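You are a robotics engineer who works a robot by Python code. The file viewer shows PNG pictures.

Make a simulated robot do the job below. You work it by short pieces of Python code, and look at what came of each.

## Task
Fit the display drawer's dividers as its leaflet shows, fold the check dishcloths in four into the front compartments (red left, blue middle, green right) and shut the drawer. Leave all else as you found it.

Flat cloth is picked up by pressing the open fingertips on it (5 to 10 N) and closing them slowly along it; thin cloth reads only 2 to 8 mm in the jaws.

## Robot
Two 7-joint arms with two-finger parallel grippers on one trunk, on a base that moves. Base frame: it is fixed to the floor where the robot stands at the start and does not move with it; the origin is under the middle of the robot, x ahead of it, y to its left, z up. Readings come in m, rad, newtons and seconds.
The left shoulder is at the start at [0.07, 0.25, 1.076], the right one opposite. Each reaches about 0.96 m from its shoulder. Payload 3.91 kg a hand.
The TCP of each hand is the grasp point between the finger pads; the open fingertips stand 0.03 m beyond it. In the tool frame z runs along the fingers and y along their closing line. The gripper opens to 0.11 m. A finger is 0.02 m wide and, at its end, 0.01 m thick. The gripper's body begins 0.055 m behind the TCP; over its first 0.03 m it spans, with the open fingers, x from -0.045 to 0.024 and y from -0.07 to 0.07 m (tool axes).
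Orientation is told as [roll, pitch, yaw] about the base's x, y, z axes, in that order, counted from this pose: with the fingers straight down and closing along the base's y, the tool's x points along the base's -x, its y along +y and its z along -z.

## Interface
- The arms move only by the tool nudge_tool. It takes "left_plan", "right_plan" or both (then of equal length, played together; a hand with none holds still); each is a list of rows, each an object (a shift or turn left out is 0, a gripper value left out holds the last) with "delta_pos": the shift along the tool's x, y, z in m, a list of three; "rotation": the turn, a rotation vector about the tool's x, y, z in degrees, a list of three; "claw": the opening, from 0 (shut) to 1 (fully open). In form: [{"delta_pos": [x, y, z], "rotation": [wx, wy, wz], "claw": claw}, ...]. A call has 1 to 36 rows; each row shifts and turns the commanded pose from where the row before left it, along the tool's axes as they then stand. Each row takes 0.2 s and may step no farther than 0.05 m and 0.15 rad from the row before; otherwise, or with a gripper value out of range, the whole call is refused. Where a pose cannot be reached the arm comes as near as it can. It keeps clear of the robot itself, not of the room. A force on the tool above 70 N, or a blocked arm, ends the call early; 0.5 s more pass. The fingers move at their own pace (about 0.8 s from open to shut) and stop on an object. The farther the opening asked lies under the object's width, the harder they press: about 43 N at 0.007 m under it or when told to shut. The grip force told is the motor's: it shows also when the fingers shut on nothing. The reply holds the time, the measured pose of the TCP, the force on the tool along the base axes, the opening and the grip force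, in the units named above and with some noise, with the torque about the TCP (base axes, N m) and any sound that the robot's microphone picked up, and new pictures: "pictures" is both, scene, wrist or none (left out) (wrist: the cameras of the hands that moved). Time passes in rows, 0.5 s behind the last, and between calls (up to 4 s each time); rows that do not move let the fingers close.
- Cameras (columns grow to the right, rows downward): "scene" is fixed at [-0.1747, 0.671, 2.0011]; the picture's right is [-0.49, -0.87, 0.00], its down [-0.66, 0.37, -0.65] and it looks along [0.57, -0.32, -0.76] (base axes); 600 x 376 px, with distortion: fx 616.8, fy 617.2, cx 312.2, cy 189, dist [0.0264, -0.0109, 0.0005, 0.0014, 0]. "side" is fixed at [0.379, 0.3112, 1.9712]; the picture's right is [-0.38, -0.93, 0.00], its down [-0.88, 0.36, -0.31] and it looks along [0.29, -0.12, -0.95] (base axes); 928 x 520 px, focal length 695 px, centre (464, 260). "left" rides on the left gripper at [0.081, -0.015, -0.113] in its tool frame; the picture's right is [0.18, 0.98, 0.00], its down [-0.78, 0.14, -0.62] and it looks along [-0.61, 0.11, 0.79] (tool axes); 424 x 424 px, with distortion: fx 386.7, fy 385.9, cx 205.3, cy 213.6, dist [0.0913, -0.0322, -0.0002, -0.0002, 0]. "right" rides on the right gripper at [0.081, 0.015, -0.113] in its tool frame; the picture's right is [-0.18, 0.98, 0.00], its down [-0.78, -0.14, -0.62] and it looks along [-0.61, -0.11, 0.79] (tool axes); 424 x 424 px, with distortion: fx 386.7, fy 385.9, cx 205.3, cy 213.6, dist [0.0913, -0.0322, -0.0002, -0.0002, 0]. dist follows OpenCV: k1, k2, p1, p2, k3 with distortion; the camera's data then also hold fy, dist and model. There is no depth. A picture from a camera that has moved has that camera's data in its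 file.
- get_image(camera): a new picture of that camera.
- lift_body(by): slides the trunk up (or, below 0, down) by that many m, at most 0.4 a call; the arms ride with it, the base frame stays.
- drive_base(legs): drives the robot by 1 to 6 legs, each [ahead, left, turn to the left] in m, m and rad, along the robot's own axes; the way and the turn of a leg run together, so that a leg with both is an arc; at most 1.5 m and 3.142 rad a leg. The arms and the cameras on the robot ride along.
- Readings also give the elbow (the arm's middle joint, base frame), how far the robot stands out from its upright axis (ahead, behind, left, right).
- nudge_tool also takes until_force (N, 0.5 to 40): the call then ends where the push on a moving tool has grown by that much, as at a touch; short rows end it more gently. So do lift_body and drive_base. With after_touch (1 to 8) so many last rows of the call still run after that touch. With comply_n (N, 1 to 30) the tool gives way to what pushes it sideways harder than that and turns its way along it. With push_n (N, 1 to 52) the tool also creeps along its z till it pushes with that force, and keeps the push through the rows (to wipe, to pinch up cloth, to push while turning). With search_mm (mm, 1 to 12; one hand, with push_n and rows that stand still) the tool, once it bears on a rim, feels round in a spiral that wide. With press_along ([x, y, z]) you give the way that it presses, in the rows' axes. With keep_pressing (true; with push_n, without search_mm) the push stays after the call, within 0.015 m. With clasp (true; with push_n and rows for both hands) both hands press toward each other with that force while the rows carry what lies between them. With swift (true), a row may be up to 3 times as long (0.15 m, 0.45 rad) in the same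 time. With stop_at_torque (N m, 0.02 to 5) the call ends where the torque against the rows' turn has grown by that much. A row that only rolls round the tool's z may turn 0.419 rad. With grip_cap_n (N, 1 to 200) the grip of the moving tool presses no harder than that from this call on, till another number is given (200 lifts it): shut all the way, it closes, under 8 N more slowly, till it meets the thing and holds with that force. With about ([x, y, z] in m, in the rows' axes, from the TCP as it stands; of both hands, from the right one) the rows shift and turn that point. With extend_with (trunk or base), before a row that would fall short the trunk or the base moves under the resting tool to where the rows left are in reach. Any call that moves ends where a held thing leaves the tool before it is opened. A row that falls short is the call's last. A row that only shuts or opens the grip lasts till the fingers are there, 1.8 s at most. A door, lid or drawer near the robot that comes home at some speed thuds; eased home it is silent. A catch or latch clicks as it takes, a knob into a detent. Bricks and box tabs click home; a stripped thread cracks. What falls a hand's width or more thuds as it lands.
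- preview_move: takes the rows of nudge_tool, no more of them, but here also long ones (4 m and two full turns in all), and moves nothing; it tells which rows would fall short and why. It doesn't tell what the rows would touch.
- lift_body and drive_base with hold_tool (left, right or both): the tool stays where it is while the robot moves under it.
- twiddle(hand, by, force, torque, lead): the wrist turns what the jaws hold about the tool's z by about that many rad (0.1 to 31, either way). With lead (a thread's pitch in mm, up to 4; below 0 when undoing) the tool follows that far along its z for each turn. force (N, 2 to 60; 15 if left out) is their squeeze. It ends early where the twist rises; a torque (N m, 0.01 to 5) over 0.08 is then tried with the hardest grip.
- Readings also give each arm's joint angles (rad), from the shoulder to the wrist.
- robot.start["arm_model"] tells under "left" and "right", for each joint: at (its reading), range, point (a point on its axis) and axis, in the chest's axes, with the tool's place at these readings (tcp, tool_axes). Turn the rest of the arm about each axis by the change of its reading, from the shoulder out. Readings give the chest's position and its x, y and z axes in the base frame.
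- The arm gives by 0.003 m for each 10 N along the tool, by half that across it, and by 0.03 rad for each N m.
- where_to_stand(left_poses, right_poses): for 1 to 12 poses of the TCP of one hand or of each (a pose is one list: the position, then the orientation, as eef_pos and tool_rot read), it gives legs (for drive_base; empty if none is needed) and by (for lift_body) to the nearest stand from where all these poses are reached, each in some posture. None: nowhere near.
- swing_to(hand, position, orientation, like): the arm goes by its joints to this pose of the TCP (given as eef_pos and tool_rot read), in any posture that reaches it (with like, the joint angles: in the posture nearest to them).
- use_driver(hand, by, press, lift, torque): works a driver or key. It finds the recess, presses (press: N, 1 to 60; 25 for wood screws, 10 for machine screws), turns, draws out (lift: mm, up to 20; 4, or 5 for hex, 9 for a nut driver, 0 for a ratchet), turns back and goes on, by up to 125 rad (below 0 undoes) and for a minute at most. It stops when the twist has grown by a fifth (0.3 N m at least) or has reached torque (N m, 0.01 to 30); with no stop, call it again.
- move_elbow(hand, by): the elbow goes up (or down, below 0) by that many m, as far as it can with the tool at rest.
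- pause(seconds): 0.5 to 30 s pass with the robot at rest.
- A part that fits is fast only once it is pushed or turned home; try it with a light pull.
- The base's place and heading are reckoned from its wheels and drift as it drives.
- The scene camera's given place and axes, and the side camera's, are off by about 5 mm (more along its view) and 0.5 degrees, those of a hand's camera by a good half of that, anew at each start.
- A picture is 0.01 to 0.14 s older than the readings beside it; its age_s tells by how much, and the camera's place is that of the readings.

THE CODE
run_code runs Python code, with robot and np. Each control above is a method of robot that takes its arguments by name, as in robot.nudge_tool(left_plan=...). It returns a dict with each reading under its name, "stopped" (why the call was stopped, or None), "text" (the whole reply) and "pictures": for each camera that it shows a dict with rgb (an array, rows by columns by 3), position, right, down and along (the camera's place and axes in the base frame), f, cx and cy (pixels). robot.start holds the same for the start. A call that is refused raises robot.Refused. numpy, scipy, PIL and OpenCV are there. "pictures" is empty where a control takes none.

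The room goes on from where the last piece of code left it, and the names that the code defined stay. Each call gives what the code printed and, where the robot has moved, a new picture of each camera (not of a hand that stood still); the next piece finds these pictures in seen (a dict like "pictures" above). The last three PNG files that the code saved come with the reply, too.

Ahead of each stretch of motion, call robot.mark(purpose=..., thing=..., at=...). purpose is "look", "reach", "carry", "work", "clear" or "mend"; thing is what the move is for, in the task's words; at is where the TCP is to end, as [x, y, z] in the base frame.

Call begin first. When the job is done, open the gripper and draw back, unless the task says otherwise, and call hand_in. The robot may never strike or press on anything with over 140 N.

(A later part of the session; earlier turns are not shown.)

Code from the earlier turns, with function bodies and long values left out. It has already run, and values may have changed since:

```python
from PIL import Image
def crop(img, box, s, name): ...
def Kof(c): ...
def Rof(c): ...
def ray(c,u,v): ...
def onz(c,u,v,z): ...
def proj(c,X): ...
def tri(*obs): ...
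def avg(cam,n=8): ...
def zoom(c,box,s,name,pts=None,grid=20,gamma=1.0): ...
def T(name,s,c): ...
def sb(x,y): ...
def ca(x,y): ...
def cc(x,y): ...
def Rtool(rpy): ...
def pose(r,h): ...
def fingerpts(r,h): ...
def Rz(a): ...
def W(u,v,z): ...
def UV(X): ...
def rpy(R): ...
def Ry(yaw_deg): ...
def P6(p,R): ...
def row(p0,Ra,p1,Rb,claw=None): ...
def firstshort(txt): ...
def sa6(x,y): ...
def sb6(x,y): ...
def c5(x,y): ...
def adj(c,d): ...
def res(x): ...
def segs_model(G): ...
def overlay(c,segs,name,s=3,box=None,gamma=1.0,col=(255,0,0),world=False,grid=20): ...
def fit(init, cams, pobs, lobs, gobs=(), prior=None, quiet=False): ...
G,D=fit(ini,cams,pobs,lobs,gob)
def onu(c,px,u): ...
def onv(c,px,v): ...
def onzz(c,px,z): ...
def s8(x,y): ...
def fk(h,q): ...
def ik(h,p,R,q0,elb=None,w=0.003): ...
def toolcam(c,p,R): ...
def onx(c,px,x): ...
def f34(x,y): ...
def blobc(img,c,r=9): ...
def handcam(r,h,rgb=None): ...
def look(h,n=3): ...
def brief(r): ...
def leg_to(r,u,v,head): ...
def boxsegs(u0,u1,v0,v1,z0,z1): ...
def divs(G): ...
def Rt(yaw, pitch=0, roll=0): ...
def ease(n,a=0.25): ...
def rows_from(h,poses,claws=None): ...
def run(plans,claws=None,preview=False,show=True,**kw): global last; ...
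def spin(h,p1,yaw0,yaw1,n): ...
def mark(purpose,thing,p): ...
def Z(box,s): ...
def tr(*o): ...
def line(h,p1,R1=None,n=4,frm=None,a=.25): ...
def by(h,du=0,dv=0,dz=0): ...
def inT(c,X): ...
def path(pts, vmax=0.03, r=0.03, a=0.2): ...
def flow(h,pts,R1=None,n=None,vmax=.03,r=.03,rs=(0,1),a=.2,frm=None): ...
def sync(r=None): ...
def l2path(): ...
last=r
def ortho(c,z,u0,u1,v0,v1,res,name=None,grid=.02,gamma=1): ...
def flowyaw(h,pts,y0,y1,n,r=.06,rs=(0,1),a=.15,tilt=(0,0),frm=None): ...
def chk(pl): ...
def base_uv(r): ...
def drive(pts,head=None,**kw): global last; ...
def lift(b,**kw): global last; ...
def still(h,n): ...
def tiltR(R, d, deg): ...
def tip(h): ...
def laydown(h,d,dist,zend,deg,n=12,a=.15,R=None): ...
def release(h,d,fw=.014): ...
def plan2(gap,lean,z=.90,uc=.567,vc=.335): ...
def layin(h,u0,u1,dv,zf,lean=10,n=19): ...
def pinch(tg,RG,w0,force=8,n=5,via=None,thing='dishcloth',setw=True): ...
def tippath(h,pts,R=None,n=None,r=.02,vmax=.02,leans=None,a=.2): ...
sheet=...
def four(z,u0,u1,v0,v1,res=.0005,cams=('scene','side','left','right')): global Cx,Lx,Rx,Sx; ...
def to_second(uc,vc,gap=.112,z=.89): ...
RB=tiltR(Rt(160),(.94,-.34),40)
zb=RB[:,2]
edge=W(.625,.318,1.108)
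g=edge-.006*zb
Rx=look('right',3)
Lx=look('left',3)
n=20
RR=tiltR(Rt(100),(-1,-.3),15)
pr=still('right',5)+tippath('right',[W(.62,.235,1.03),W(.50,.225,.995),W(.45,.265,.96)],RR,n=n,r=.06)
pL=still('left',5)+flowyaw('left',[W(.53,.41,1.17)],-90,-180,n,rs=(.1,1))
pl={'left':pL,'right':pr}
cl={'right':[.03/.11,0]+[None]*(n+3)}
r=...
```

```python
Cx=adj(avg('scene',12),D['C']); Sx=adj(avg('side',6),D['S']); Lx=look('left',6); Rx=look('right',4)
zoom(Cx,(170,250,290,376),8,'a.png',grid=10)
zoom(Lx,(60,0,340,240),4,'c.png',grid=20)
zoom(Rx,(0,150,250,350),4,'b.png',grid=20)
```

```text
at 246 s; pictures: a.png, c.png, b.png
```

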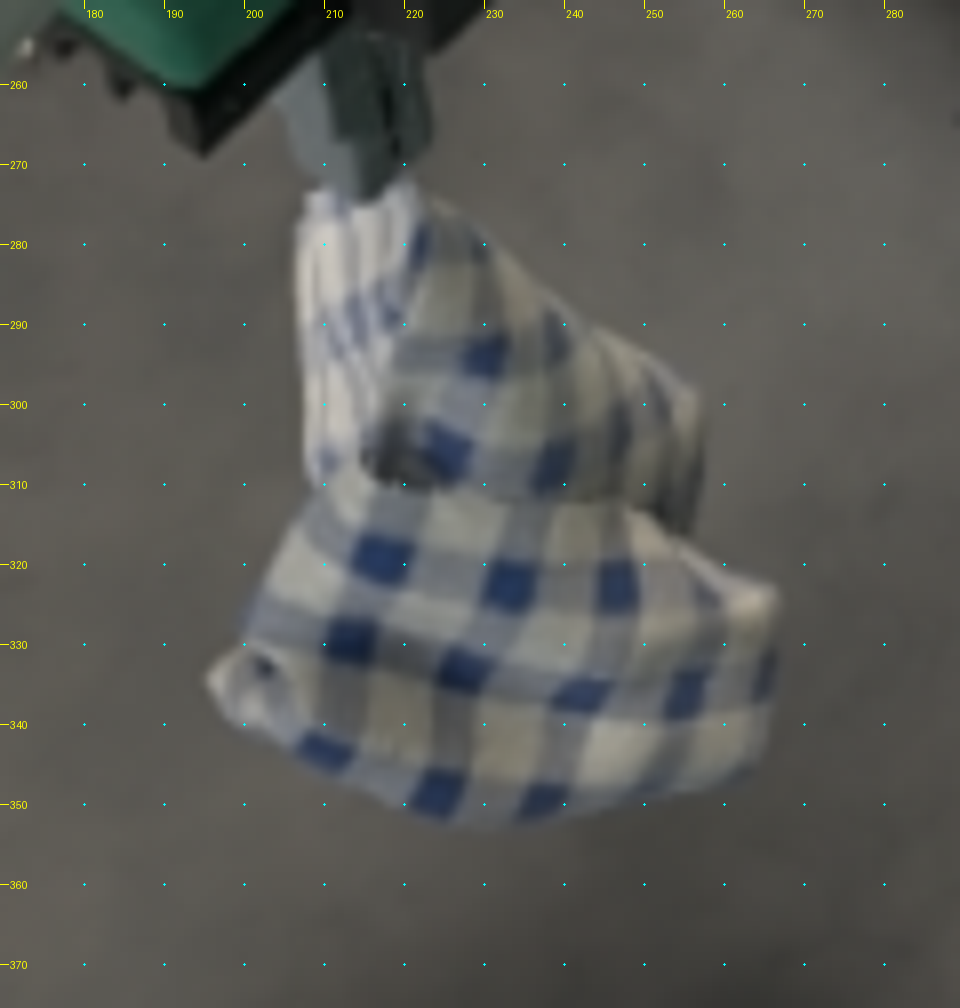

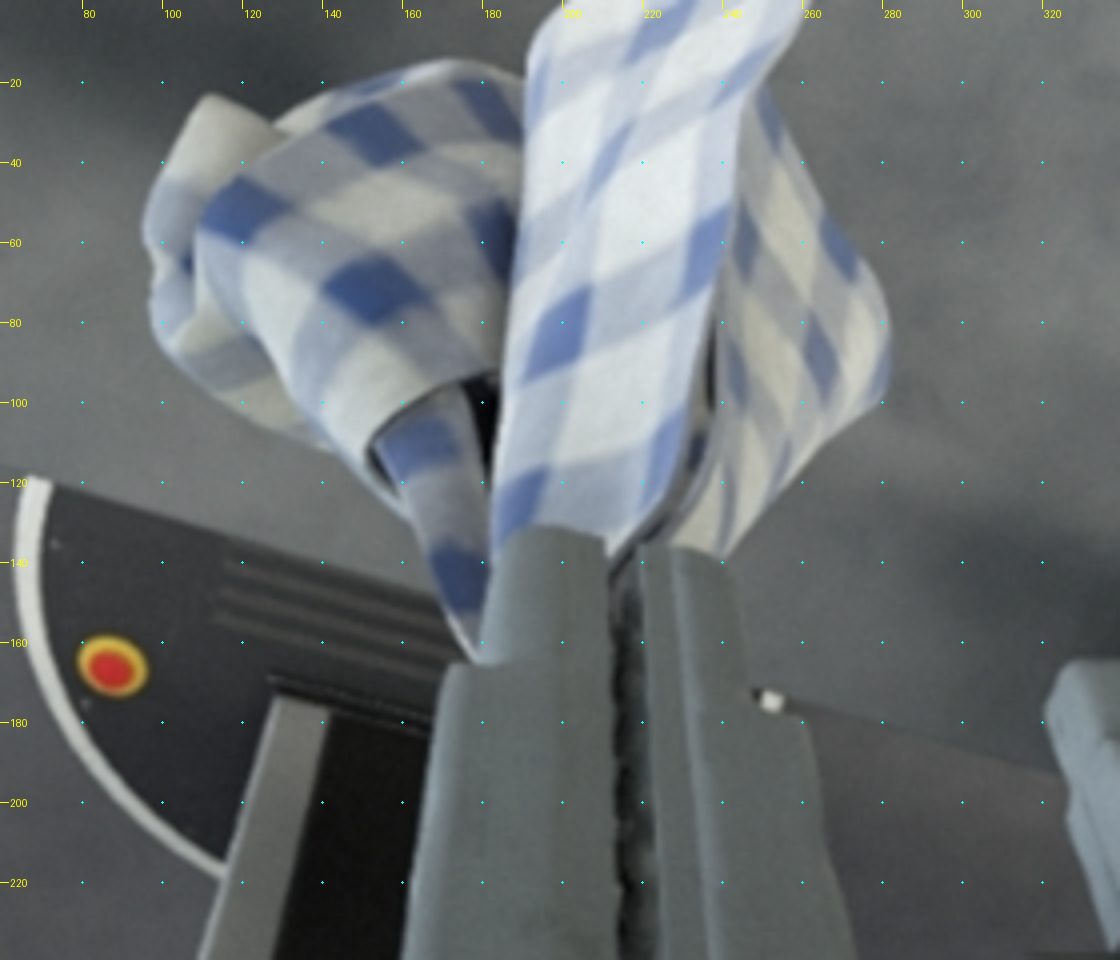

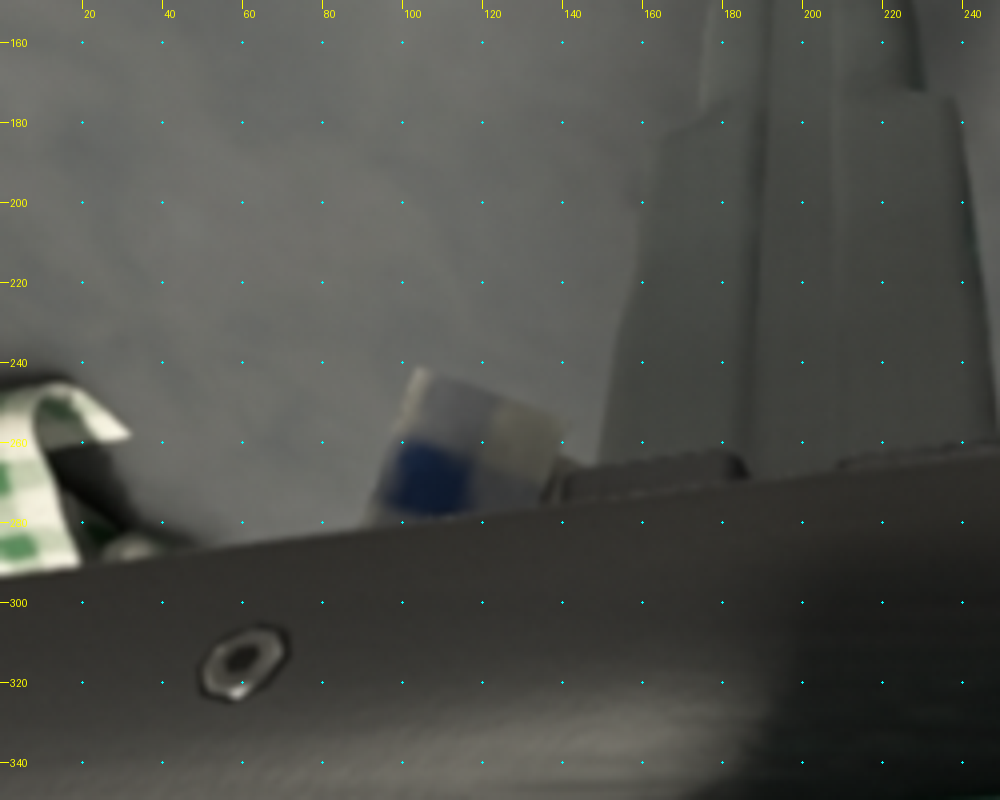

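```python
zoom(Sx,(230,450,370,520),8,'a.png',grid=10)
print(tr((Rx,(104,242)),(Sx,(288,487))))
print('knot',tr((Cx,(196,335)),(Lx,(96,60))),tr((Cx,(202,333)),(Lx,(105,65))),tr((Cx,(196,335)),(Lx,(112,24))))
print('cuff',tr((Cx,(209,310)),(Lx,(151,112))))
print('right',tr((Cx,(257,300)),(Lx,(282,85))),tr((Cx,(266,324)),(Lx,(282,85))))
brief(last)
```

```text
(array([0.5815, 0.4032, 0.8994]), [0.0288, 0.0288])
knot (array([0.5151, 0.4757, 1.0331]), [0.0003, 0.0003]) (array([0.5124, 0.468 , 1.0316]), [0.0021, 0.0021]) (array([0.5299, 0.4715, 1.006 ]), [0.0019, 0.0019])
cuff (array([0.5138, 0.4385, 1.0758]), [0.003, 0.003])
right (array([0.5207, 0.3388, 0.9737]), [0.0032, 0.0032]) (array([0.5025, 0.328 , 0.9041]), [0.0064, 0.0064])
t 241.8 stopped stopped in row 23 (right hand): the held thing left the tool; the commanded pose is now the measured one
left uvz [0.5324 0.4063 1.1718] rpy [  -0.17    0.11 -171.94] F [0.2 0.  0.3] T [-0.01  0.01  0.03] w 0.0018 g 43.2 q [ 1.77  0.4  -1.39  1.77  1.8  -1.79 -1.6 ]
right uvz [0.4567 0.251  0.9978] rpy [-12.61  -3.61 104.57] F [-0.1 -0.5 -0.6] T [ 0.08 -0.02  0.01] w 0.0 g 33.0 q [ 1.8   0.73 -1.88  2.31 -1.76  1.23  2.95]
{"left joints allow a turn about the tool's z of": [1.396, -5.236], "right joints allow a turn about the tool's z of": [0.0, -5.934], 'stopped in row 23 (right hand)': 'the held thing left the tool; the commanded pose is now the measured one'}
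at 246 s; pictures: a.png
```

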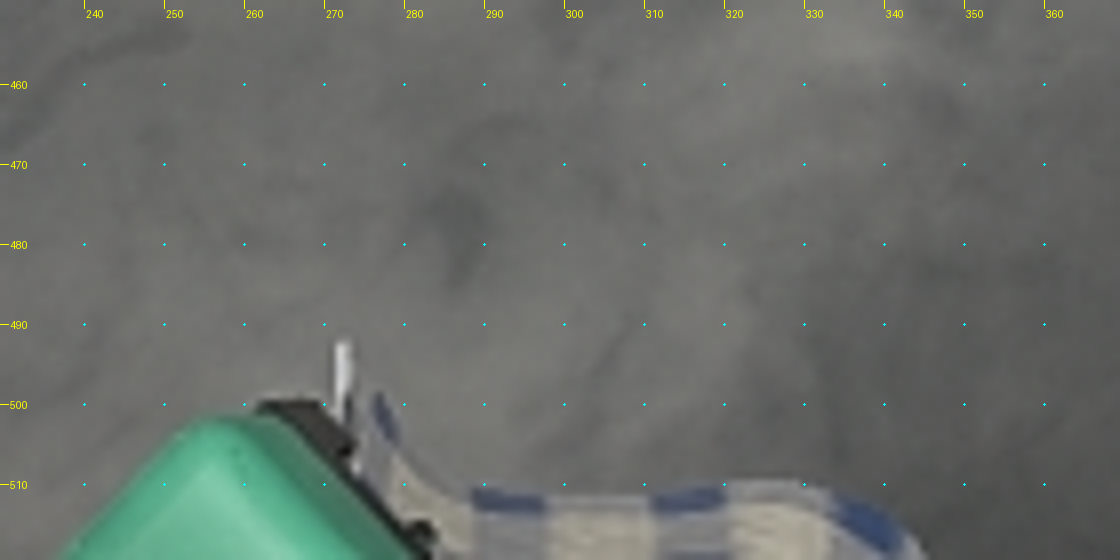

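```python
print(tr((Rx,(104,242)),(Sx,(272,492.5))))
print(tr((Rx,(108,269)),(Sx,(277,501))),tr((Rx,(108,269)),(Lx,(228,3))),tr((Rx,(108,269)),(Lx,(250,14))))
sheet([Image.fromarray(Lx['rgb']).resize((760,760),Image.BICUBIC),Image.fromarray(Rx['rgb']).resize((760,760),Image.BICUBIC)],'c.png')
zoom(Cx,(170,250,290,376),8,'a.png',grid=0,gamma=.7)
```

```text
(array([0.5933, 0.4301, 0.8783]), [0.0287, 0.0287])
(array([0.574 , 0.4225, 0.9131]), [0.0281, 0.0281]) (array([0.5457, 0.4021, 0.9279]), [0.009, 0.009]) (array([0.5427, 0.3851, 0.9385]), [0.0123, 0.0123])
at 246 s; pictures: c.png, a.png
```

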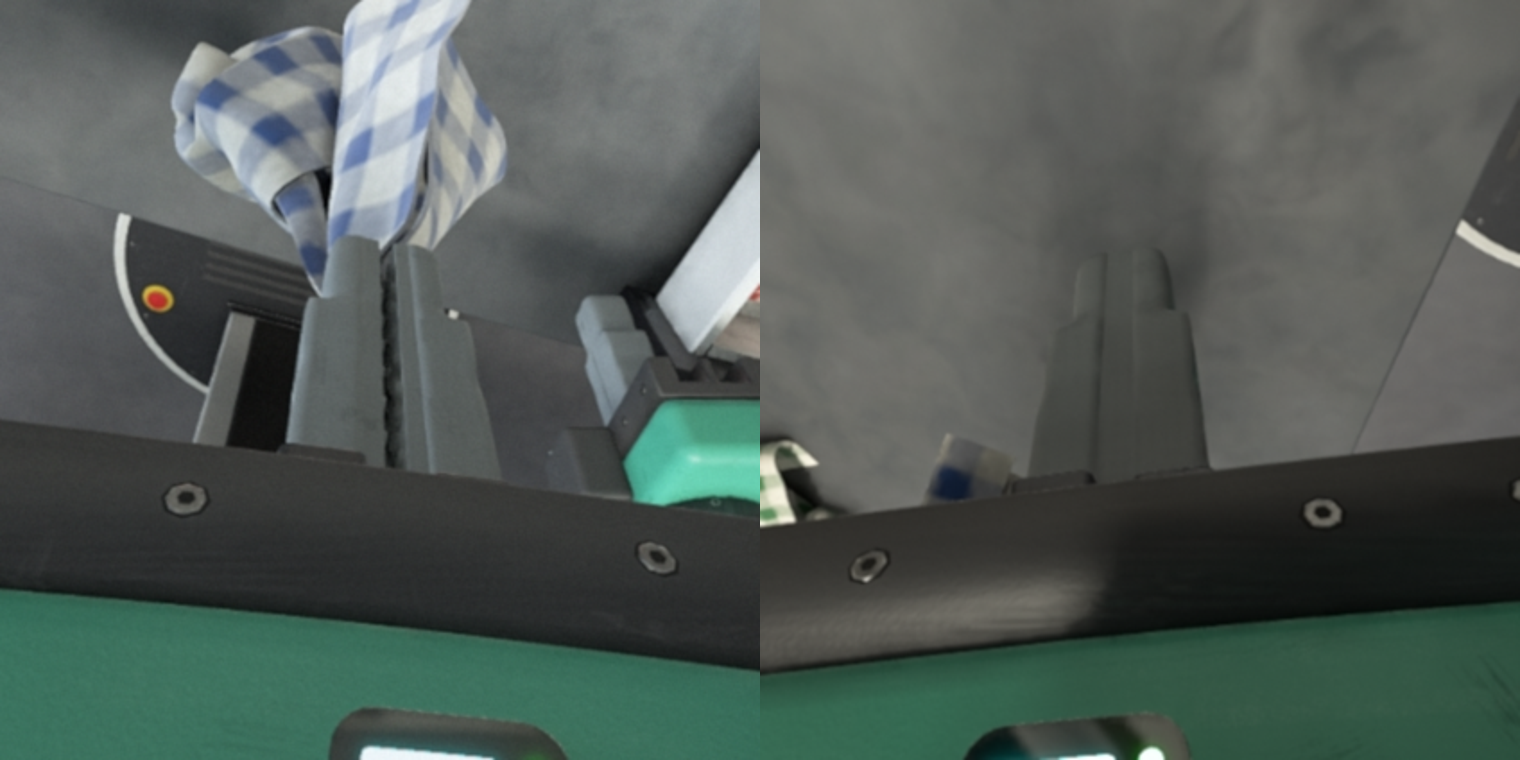

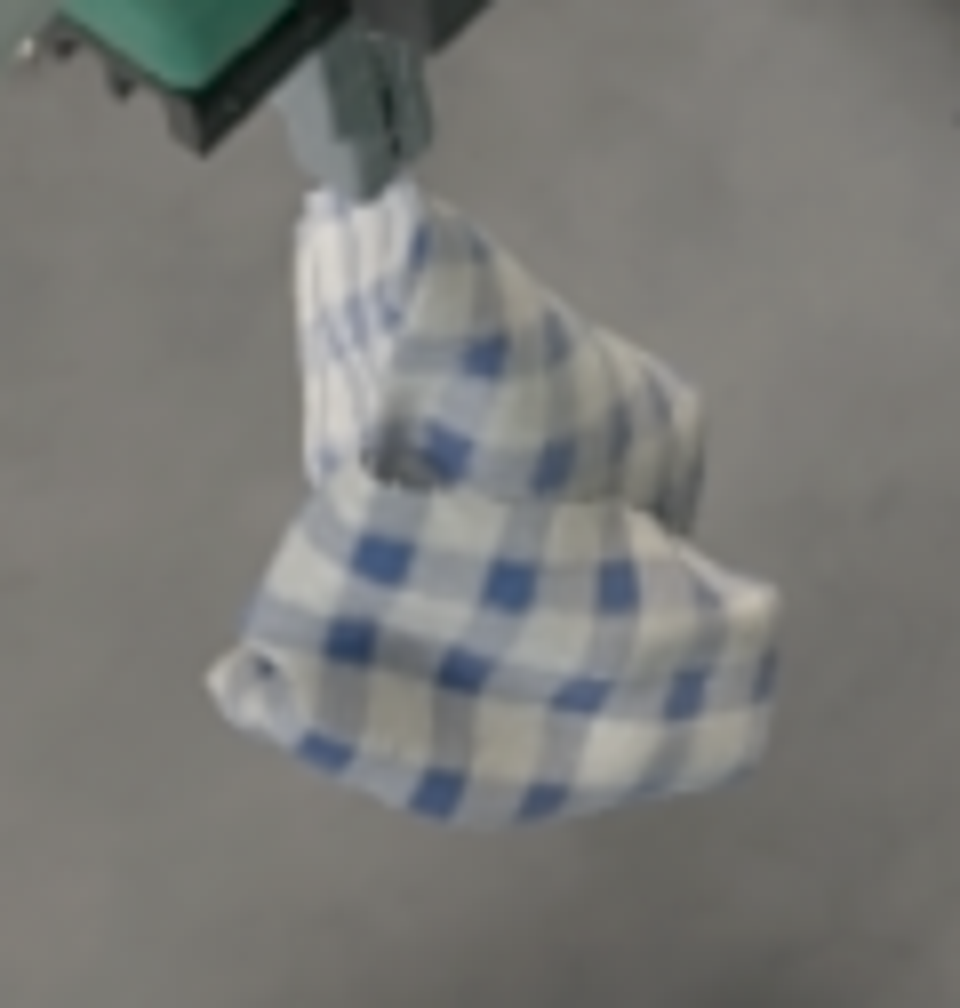

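```python
for p in [(266,324),(263,346),(257,300),(235,352),(250,349)]:
    print(p,tr((Rx,(104,242)),(Cx,p)))
for z in (.88,.9,.92,.94,.96): print(z,'R corner',onzz(Rx,(104,242),z), prj(Cx,onz(Rx,104,242,z)) if 'prj' in globals() else '')
for p in [(250,14),(260,3),(228,3),(200,2)]:
    print(p,tr((Sx,(277,501)),(Lx,p)),tr((Sx,(272,492.5)),(Lx,p)))
for a in [(293,511.5),(315,511.5),(337,514)]:
    for b in [(252,30),(270,60),(281,88),(264,88)]:
        X,e=tr((Sx,a),(Lx,b)); print(a,b,X,e)
    for b in [(265,333),(255,336),(259,326),(247,323),(257,300)]:
        X,e=tr((Sx,a),(Cx,b)); print('   C',a,b,X,e)
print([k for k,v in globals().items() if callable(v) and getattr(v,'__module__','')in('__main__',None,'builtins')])
```

```text
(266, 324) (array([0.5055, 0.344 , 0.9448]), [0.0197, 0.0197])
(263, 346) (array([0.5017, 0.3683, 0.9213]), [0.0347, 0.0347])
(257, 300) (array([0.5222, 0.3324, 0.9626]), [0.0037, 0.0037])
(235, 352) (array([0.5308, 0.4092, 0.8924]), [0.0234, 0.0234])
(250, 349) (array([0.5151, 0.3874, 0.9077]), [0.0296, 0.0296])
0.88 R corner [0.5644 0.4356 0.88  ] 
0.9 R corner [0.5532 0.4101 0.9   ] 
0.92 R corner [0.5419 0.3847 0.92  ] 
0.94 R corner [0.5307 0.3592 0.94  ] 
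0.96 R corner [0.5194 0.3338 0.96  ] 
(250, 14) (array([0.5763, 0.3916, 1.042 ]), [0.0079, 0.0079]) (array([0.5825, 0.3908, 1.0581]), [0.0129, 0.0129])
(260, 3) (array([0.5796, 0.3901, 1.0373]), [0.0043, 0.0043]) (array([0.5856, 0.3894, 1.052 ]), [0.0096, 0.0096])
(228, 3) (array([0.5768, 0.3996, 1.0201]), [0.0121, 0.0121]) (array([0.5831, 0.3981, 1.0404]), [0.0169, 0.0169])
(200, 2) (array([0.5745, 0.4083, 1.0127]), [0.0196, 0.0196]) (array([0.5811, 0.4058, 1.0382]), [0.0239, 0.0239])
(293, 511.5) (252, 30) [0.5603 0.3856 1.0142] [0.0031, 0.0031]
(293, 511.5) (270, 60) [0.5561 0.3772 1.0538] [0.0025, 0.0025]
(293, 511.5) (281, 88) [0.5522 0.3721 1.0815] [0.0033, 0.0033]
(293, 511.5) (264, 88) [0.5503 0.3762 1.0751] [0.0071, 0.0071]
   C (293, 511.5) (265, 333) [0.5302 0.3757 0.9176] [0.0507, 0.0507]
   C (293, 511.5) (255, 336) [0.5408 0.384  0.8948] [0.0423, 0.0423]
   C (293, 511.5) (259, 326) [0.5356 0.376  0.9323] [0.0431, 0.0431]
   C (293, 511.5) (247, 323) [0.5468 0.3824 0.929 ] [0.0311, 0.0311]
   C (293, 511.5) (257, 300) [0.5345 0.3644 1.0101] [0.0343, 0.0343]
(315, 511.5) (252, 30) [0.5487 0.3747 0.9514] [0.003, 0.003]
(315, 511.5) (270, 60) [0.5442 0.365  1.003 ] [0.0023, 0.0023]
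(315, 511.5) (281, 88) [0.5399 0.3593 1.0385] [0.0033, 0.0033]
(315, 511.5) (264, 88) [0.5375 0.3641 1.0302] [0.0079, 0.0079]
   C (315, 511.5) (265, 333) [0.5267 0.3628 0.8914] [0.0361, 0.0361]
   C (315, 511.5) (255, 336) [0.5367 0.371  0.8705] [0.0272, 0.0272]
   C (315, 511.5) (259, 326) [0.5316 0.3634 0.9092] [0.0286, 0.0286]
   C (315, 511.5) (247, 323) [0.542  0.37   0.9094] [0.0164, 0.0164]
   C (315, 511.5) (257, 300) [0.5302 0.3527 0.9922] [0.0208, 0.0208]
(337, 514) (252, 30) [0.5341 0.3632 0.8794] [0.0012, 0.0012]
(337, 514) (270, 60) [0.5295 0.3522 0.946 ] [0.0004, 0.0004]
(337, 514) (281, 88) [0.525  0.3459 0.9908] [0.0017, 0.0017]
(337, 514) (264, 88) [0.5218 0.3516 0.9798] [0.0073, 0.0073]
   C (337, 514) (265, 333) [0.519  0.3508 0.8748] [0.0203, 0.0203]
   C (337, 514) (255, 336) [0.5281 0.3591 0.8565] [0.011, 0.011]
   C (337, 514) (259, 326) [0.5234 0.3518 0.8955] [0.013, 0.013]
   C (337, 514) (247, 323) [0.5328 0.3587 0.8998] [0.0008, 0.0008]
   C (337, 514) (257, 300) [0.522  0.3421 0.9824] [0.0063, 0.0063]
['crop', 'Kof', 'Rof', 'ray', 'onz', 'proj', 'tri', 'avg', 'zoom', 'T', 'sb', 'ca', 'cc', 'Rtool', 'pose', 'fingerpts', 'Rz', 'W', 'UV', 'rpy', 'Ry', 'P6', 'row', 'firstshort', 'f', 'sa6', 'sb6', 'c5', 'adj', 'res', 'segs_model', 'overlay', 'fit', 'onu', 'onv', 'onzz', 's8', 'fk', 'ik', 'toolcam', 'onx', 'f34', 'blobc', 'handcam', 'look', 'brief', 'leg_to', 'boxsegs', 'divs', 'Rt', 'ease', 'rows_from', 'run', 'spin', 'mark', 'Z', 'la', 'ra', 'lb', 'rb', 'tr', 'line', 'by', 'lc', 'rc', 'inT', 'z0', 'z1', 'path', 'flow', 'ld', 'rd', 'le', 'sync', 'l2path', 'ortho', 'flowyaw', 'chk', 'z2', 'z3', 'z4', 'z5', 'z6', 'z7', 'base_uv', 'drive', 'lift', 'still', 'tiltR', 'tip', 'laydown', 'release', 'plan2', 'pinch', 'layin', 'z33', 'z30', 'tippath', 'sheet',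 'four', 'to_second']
at 246 s; pictures: none, as the robot has not moved
```

```python
sync()
pL=flowyaw('left',[W(.565,.50,1.02),W(.575,.385,.845)],-172,-165,16,r=.06)
pl={'left':pL}; chk(pl)
r=run(pl,preview=True)
if 'every row is in reach' in r['text']:
    mark('mend','blue dishcloth',pL[-1][0]); r=run(pl,until_force=15)
    four(.80,.40,.72,.28,.62,res=.00055)
```

```text
left 16 max step 0.0275 0.51 (8.59)
every row is in reach
t 261.6 stopped None
left uvz [0.5741 0.3863 0.8449] rpy [  -0.11   -0.11 -165.12] F [-0.1  0.6  0.7] T [-0.06 -0.03  0.01] w 0.0018 g 42.4 q [ 1.33  0.32 -1.69  1.59  1.33 -1.39 -1.59]
right uvz [0.4567 0.2512 0.998 ] rpy [-12.49  -3.61 104.68] F [ 0.  -0.3 -0.4] T [ 0.04 -0.    0.01] w 0.0 g 33.2 q [ 1.8   0.73 -1.88  2.31 -1.76  1.23  2.94]
{"left joints allow a turn about the tool's z of": [1.396, -5.061]}
at 262 s; pictures: scene, left, side, a.png
```

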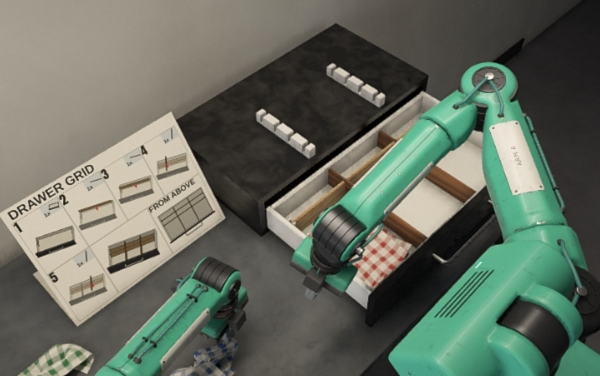

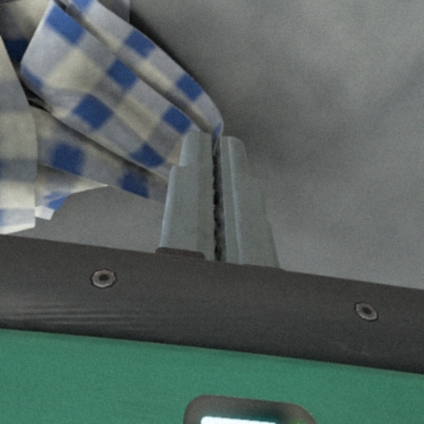

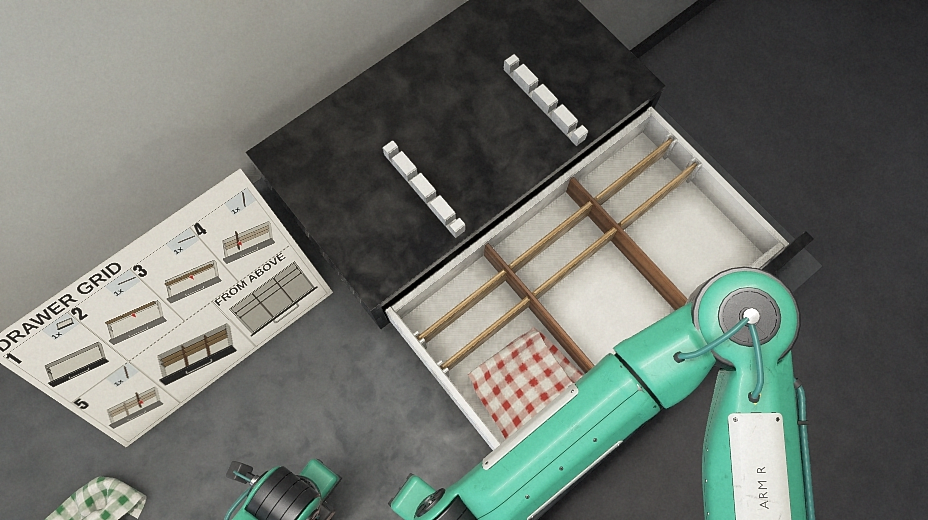

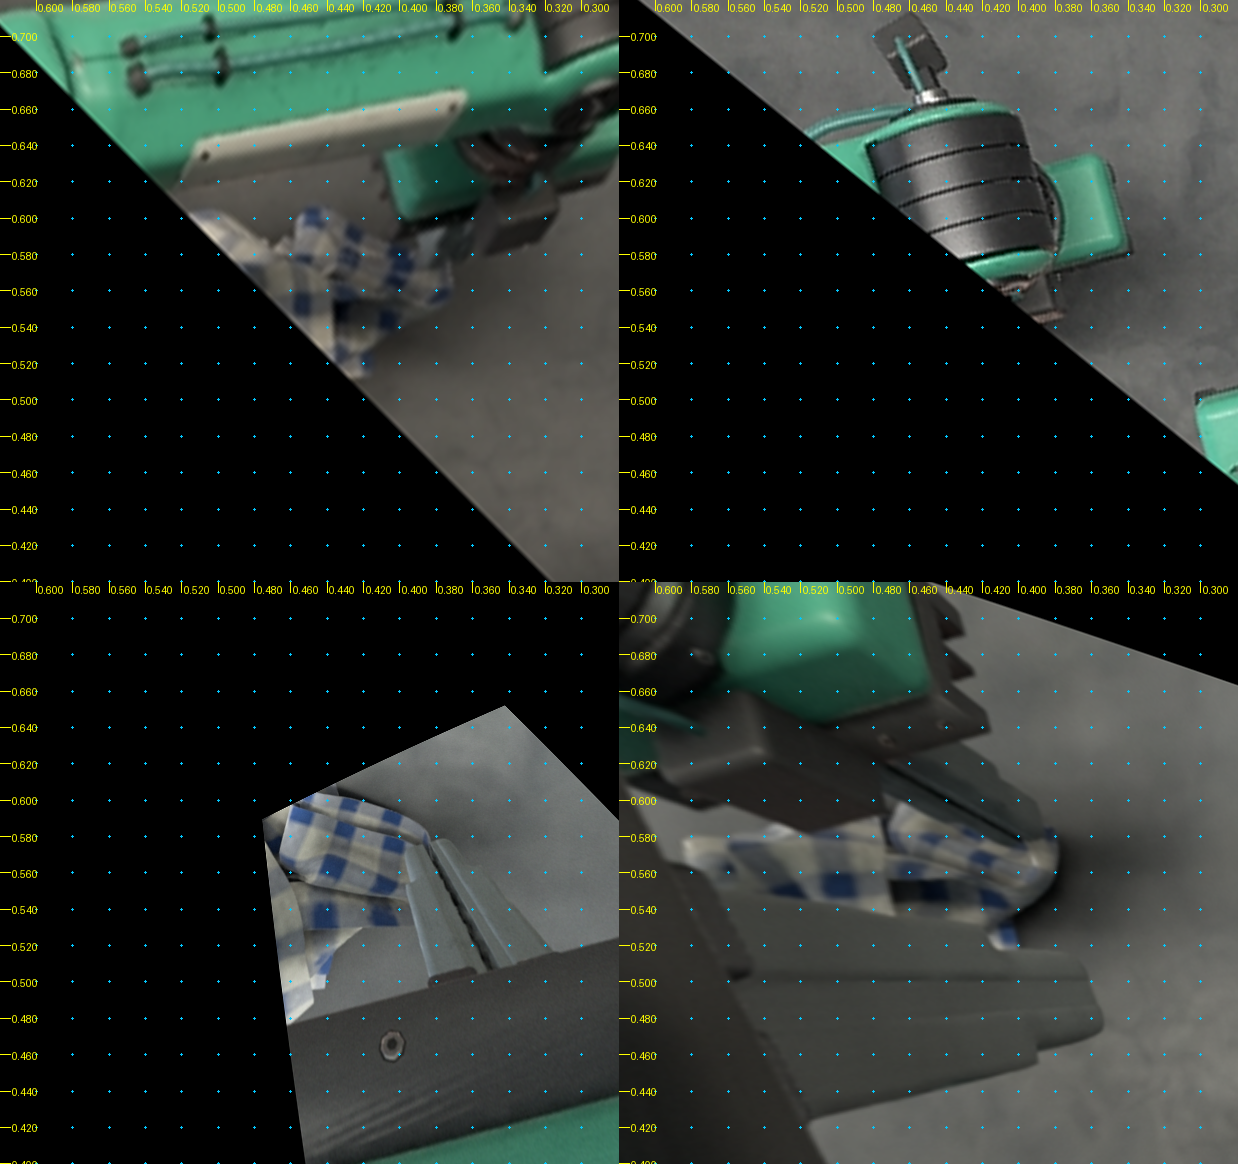

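```python
sync()
pL=still('left',1)+flowyaw('left',[by('left',0,-.005,.06),W(.63,.485,1.0)],-165,-165,9,r=.05)
pl={'left':pL,'right':still('right',10)}; chk(pl)
mark('mend','blue dishcloth',pL[-1][0]); r=run(pl,{'left':[.03/.11]+[None]*4+[.07/.11]+[None]*4,'right':[None]*5+[.07/.11]+[None]*4})
Lx=look('left',6); Rx=look('right',6); Cx=adj(avg('scene',6),D['C'])
Image.fromarray(Lx['rgb']).resize((1060,1060),Image.BICUBIC).save('a.png')
Image.fromarray(Rx['rgb']).resize((1060,1060),Image.BICUBIC).save('b.png')
```

```text
left 10 max step 0.0264 0.03 (8.59)
right 10 max step 0.0 0.0 (8.59)
t 264.8 stopped None
left uvz [0.6305 0.4841 1.0001] rpy [  -0.17   -0.23 -165.01] F [0.  0.  0.8] T [-0.   -0.01  0.01] w 0.0698 g 0.2 q [ 1.55  0.52 -1.56  1.61  1.55 -1.57 -1.8 ]
right uvz [0.4566 0.251  0.9982] rpy [-12.43  -3.72 104.68] F [-0.2 -0.3 -0.2] T [ 0.04 -0.02  0.01] w 0.0696 g 0.1 q [ 1.81  0.73 -1.88  2.31 -1.75  1.23  2.94]
{"left joints allow a turn about the tool's z of": [1.047, -4.712], "right joints allow a turn about the tool's z of": [0.0, -5.934]}
at 265 s; pictures: scene, right, left, side, a.png, b.png
```

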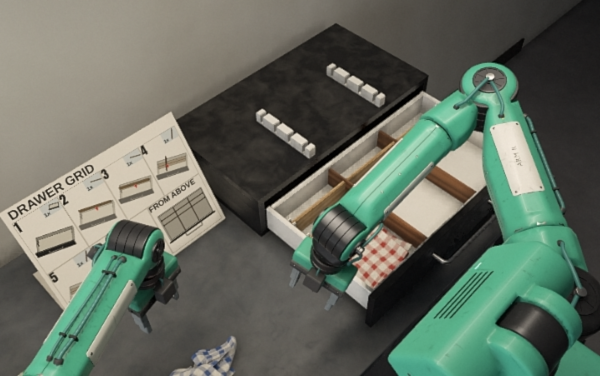

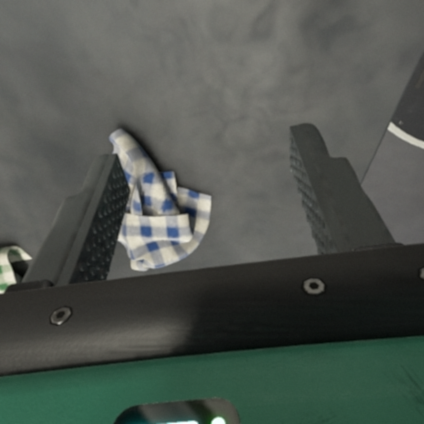

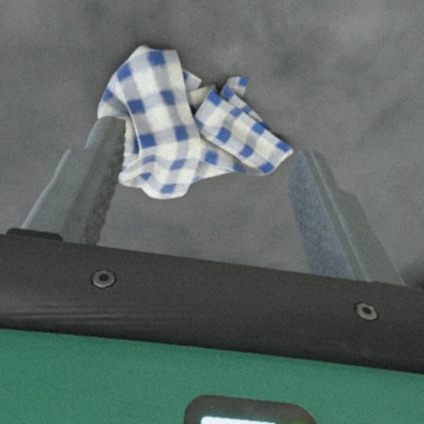

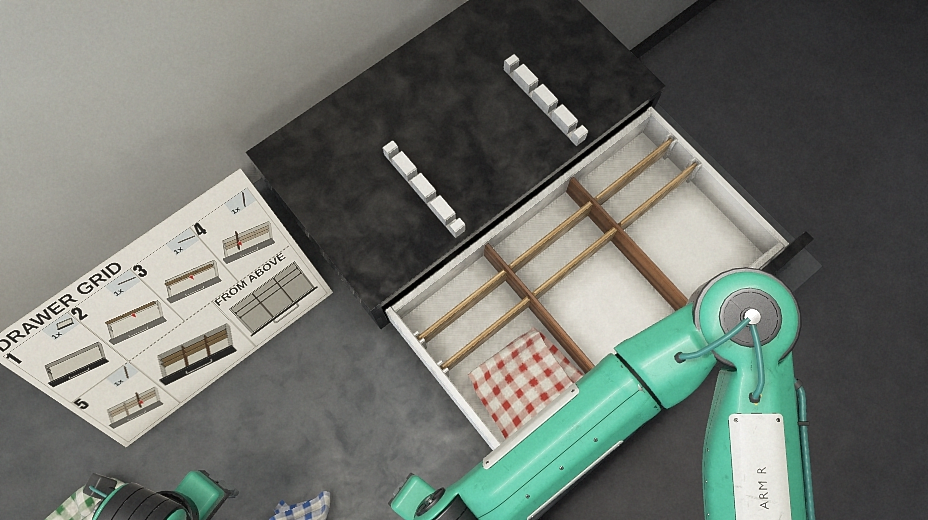

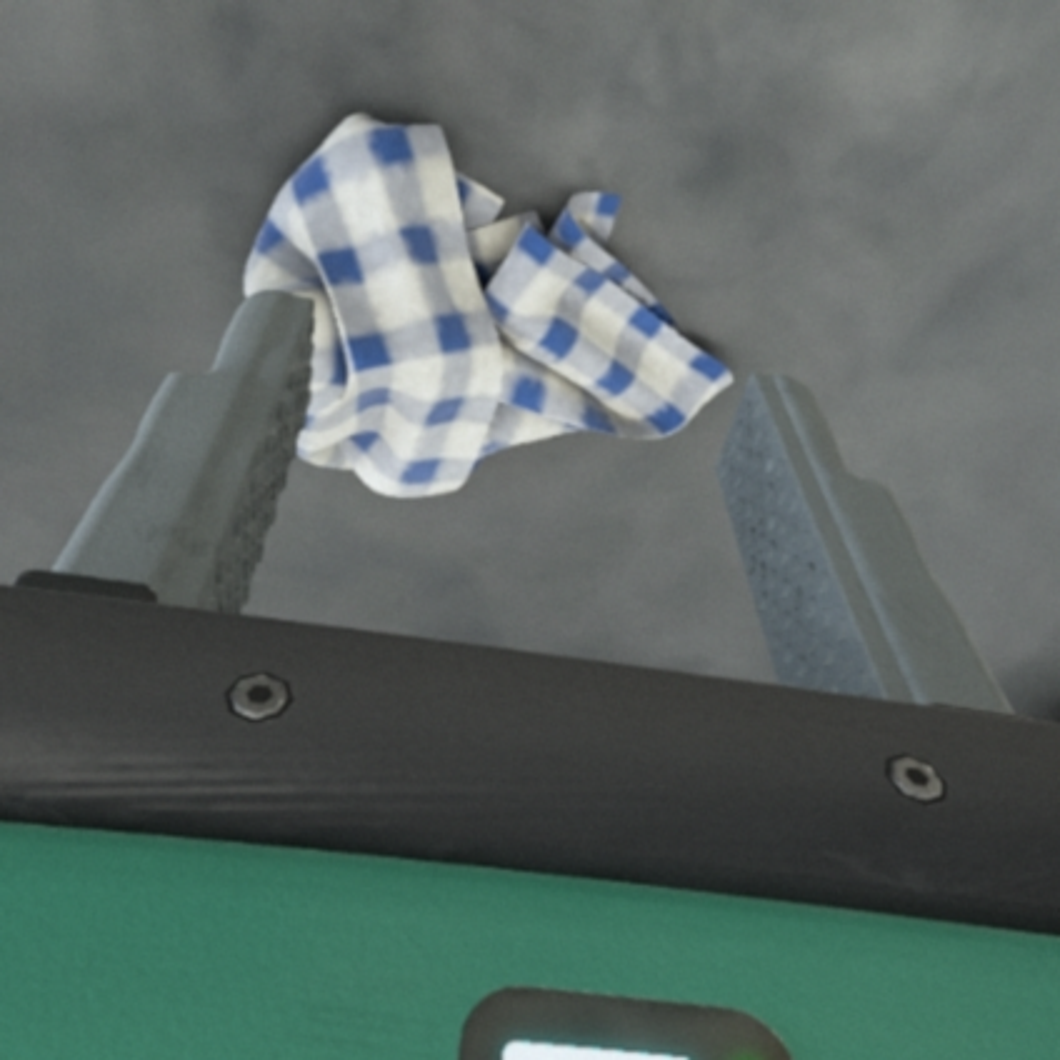

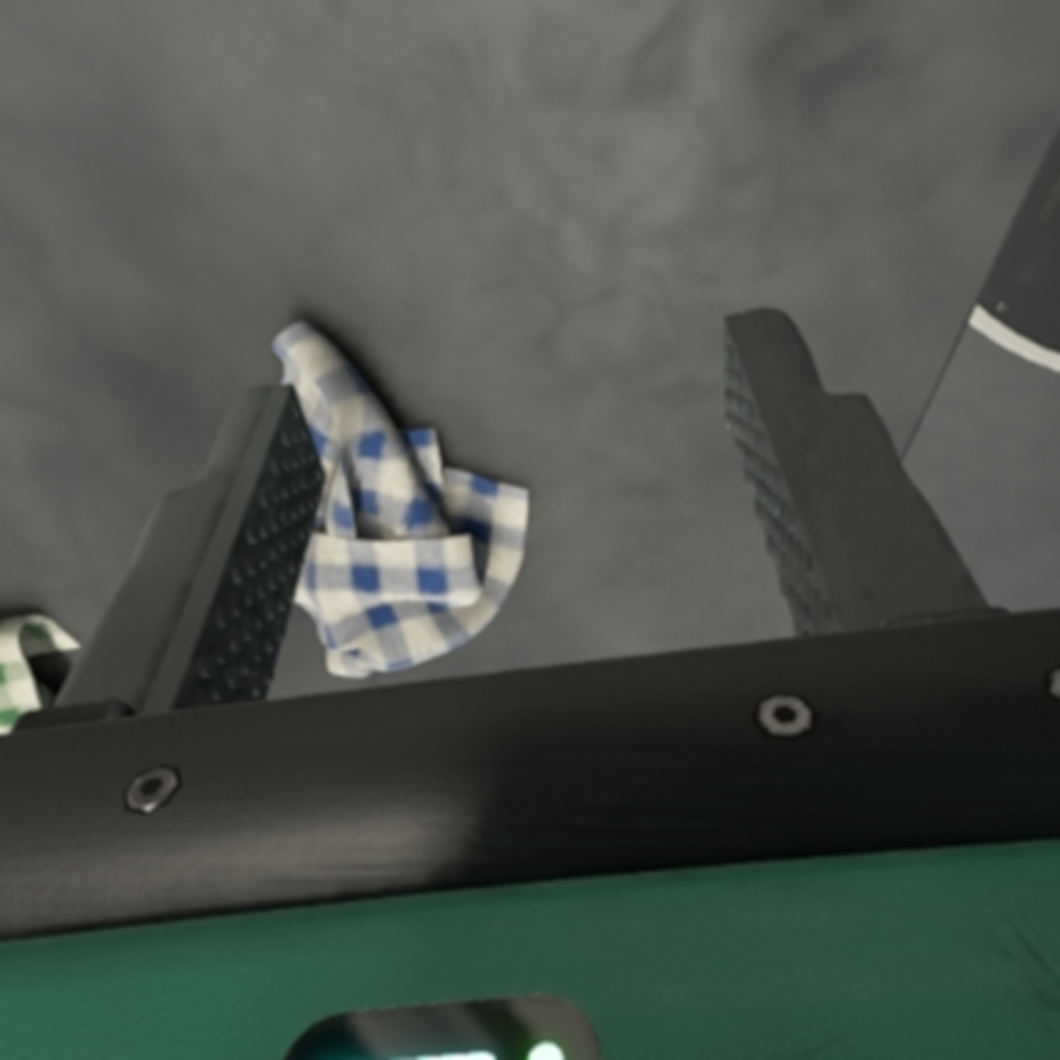

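```python
Lx=look('left',14); Rx=look('right',14)
zoom(Lx,(85,30,305,210),5.5,'a.png',grid=10,gamma=1.0)
zoom(Rx,(95,115,225,280),7,'b.png',grid=10,gamma=.85)
```

```text
at 265 s; pictures: a.png, b.png
```

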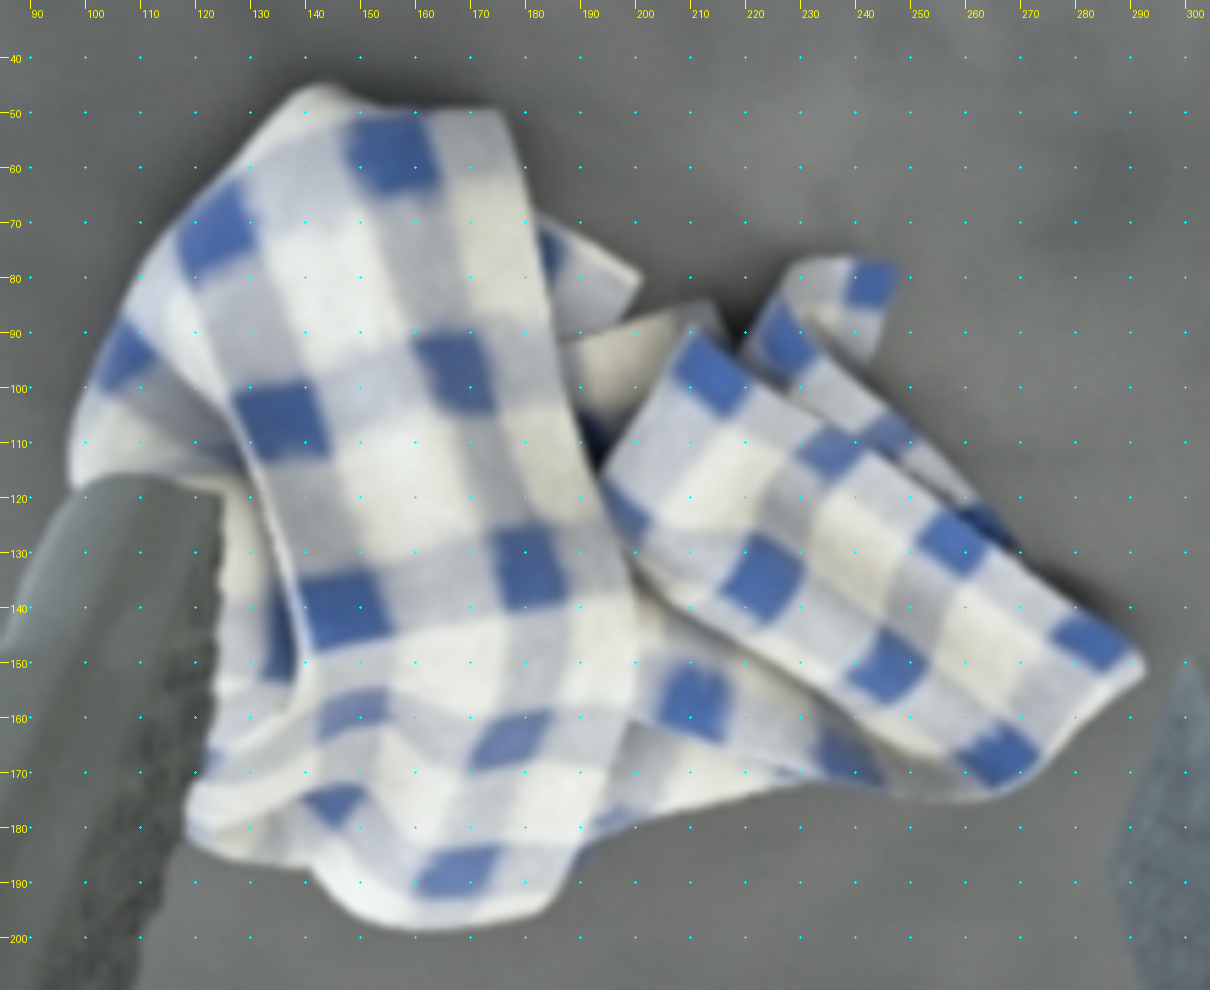

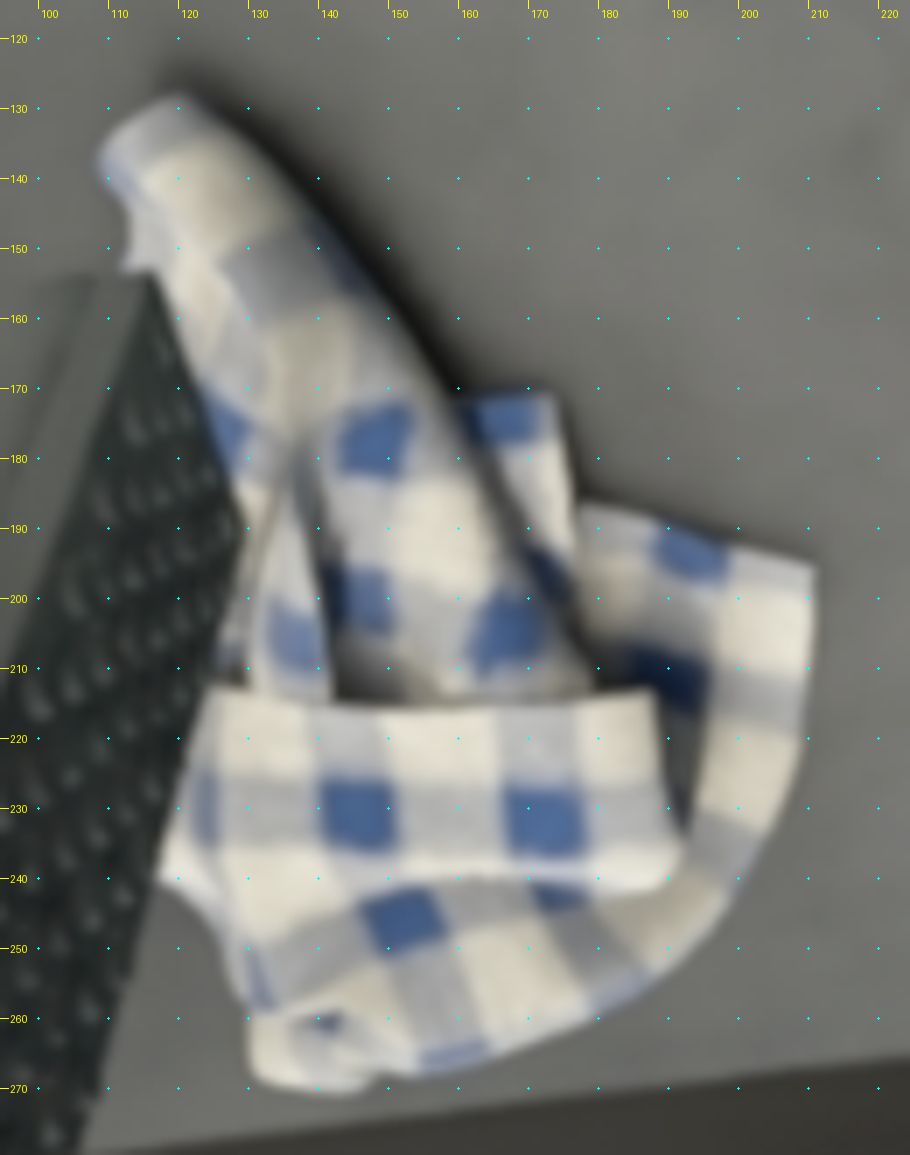

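```python
Cx=adj(avg('scene',10),D['C']); Sx=adj(avg('side',10),D['S'])
ims=[]
for c in (Cx,Sx,Lx,Rx):
    ortho(c,.783,.42,.66,.36,.60,.0004,'a.png',grid=.02,gamma=.85); ims.append(Image.open('a.png').copy())
sheet(ims,'a.png')
zoom(Sx,(255,480,345,520),12,'b.png',grid=10,gamma=.8)
zoom(Cx,(160,325,250,376),12,'c.png',grid=10,gamma=.7)
print('A',tr((Rx,(187,213)),(Lx,(184,194))))
print('B',onzz(Rx,(211,195),.782),'C',onzz(Lx,(247,77),.782))
print('old pinch',tr((Rx,(109,137)),(Lx,(292,151))))
```

```text
A (array([0.5005, 0.4485, 0.8094]), [0.0009, 0.0009])
B [0.4807 0.4403 0.782 ] C [0.6144 0.4419 0.782 ]
old pinch (array([0.5812, 0.3759, 0.8006]), [0.0028, 0.0028])
at 265 s; pictures: a.png, b.png, c.png
```

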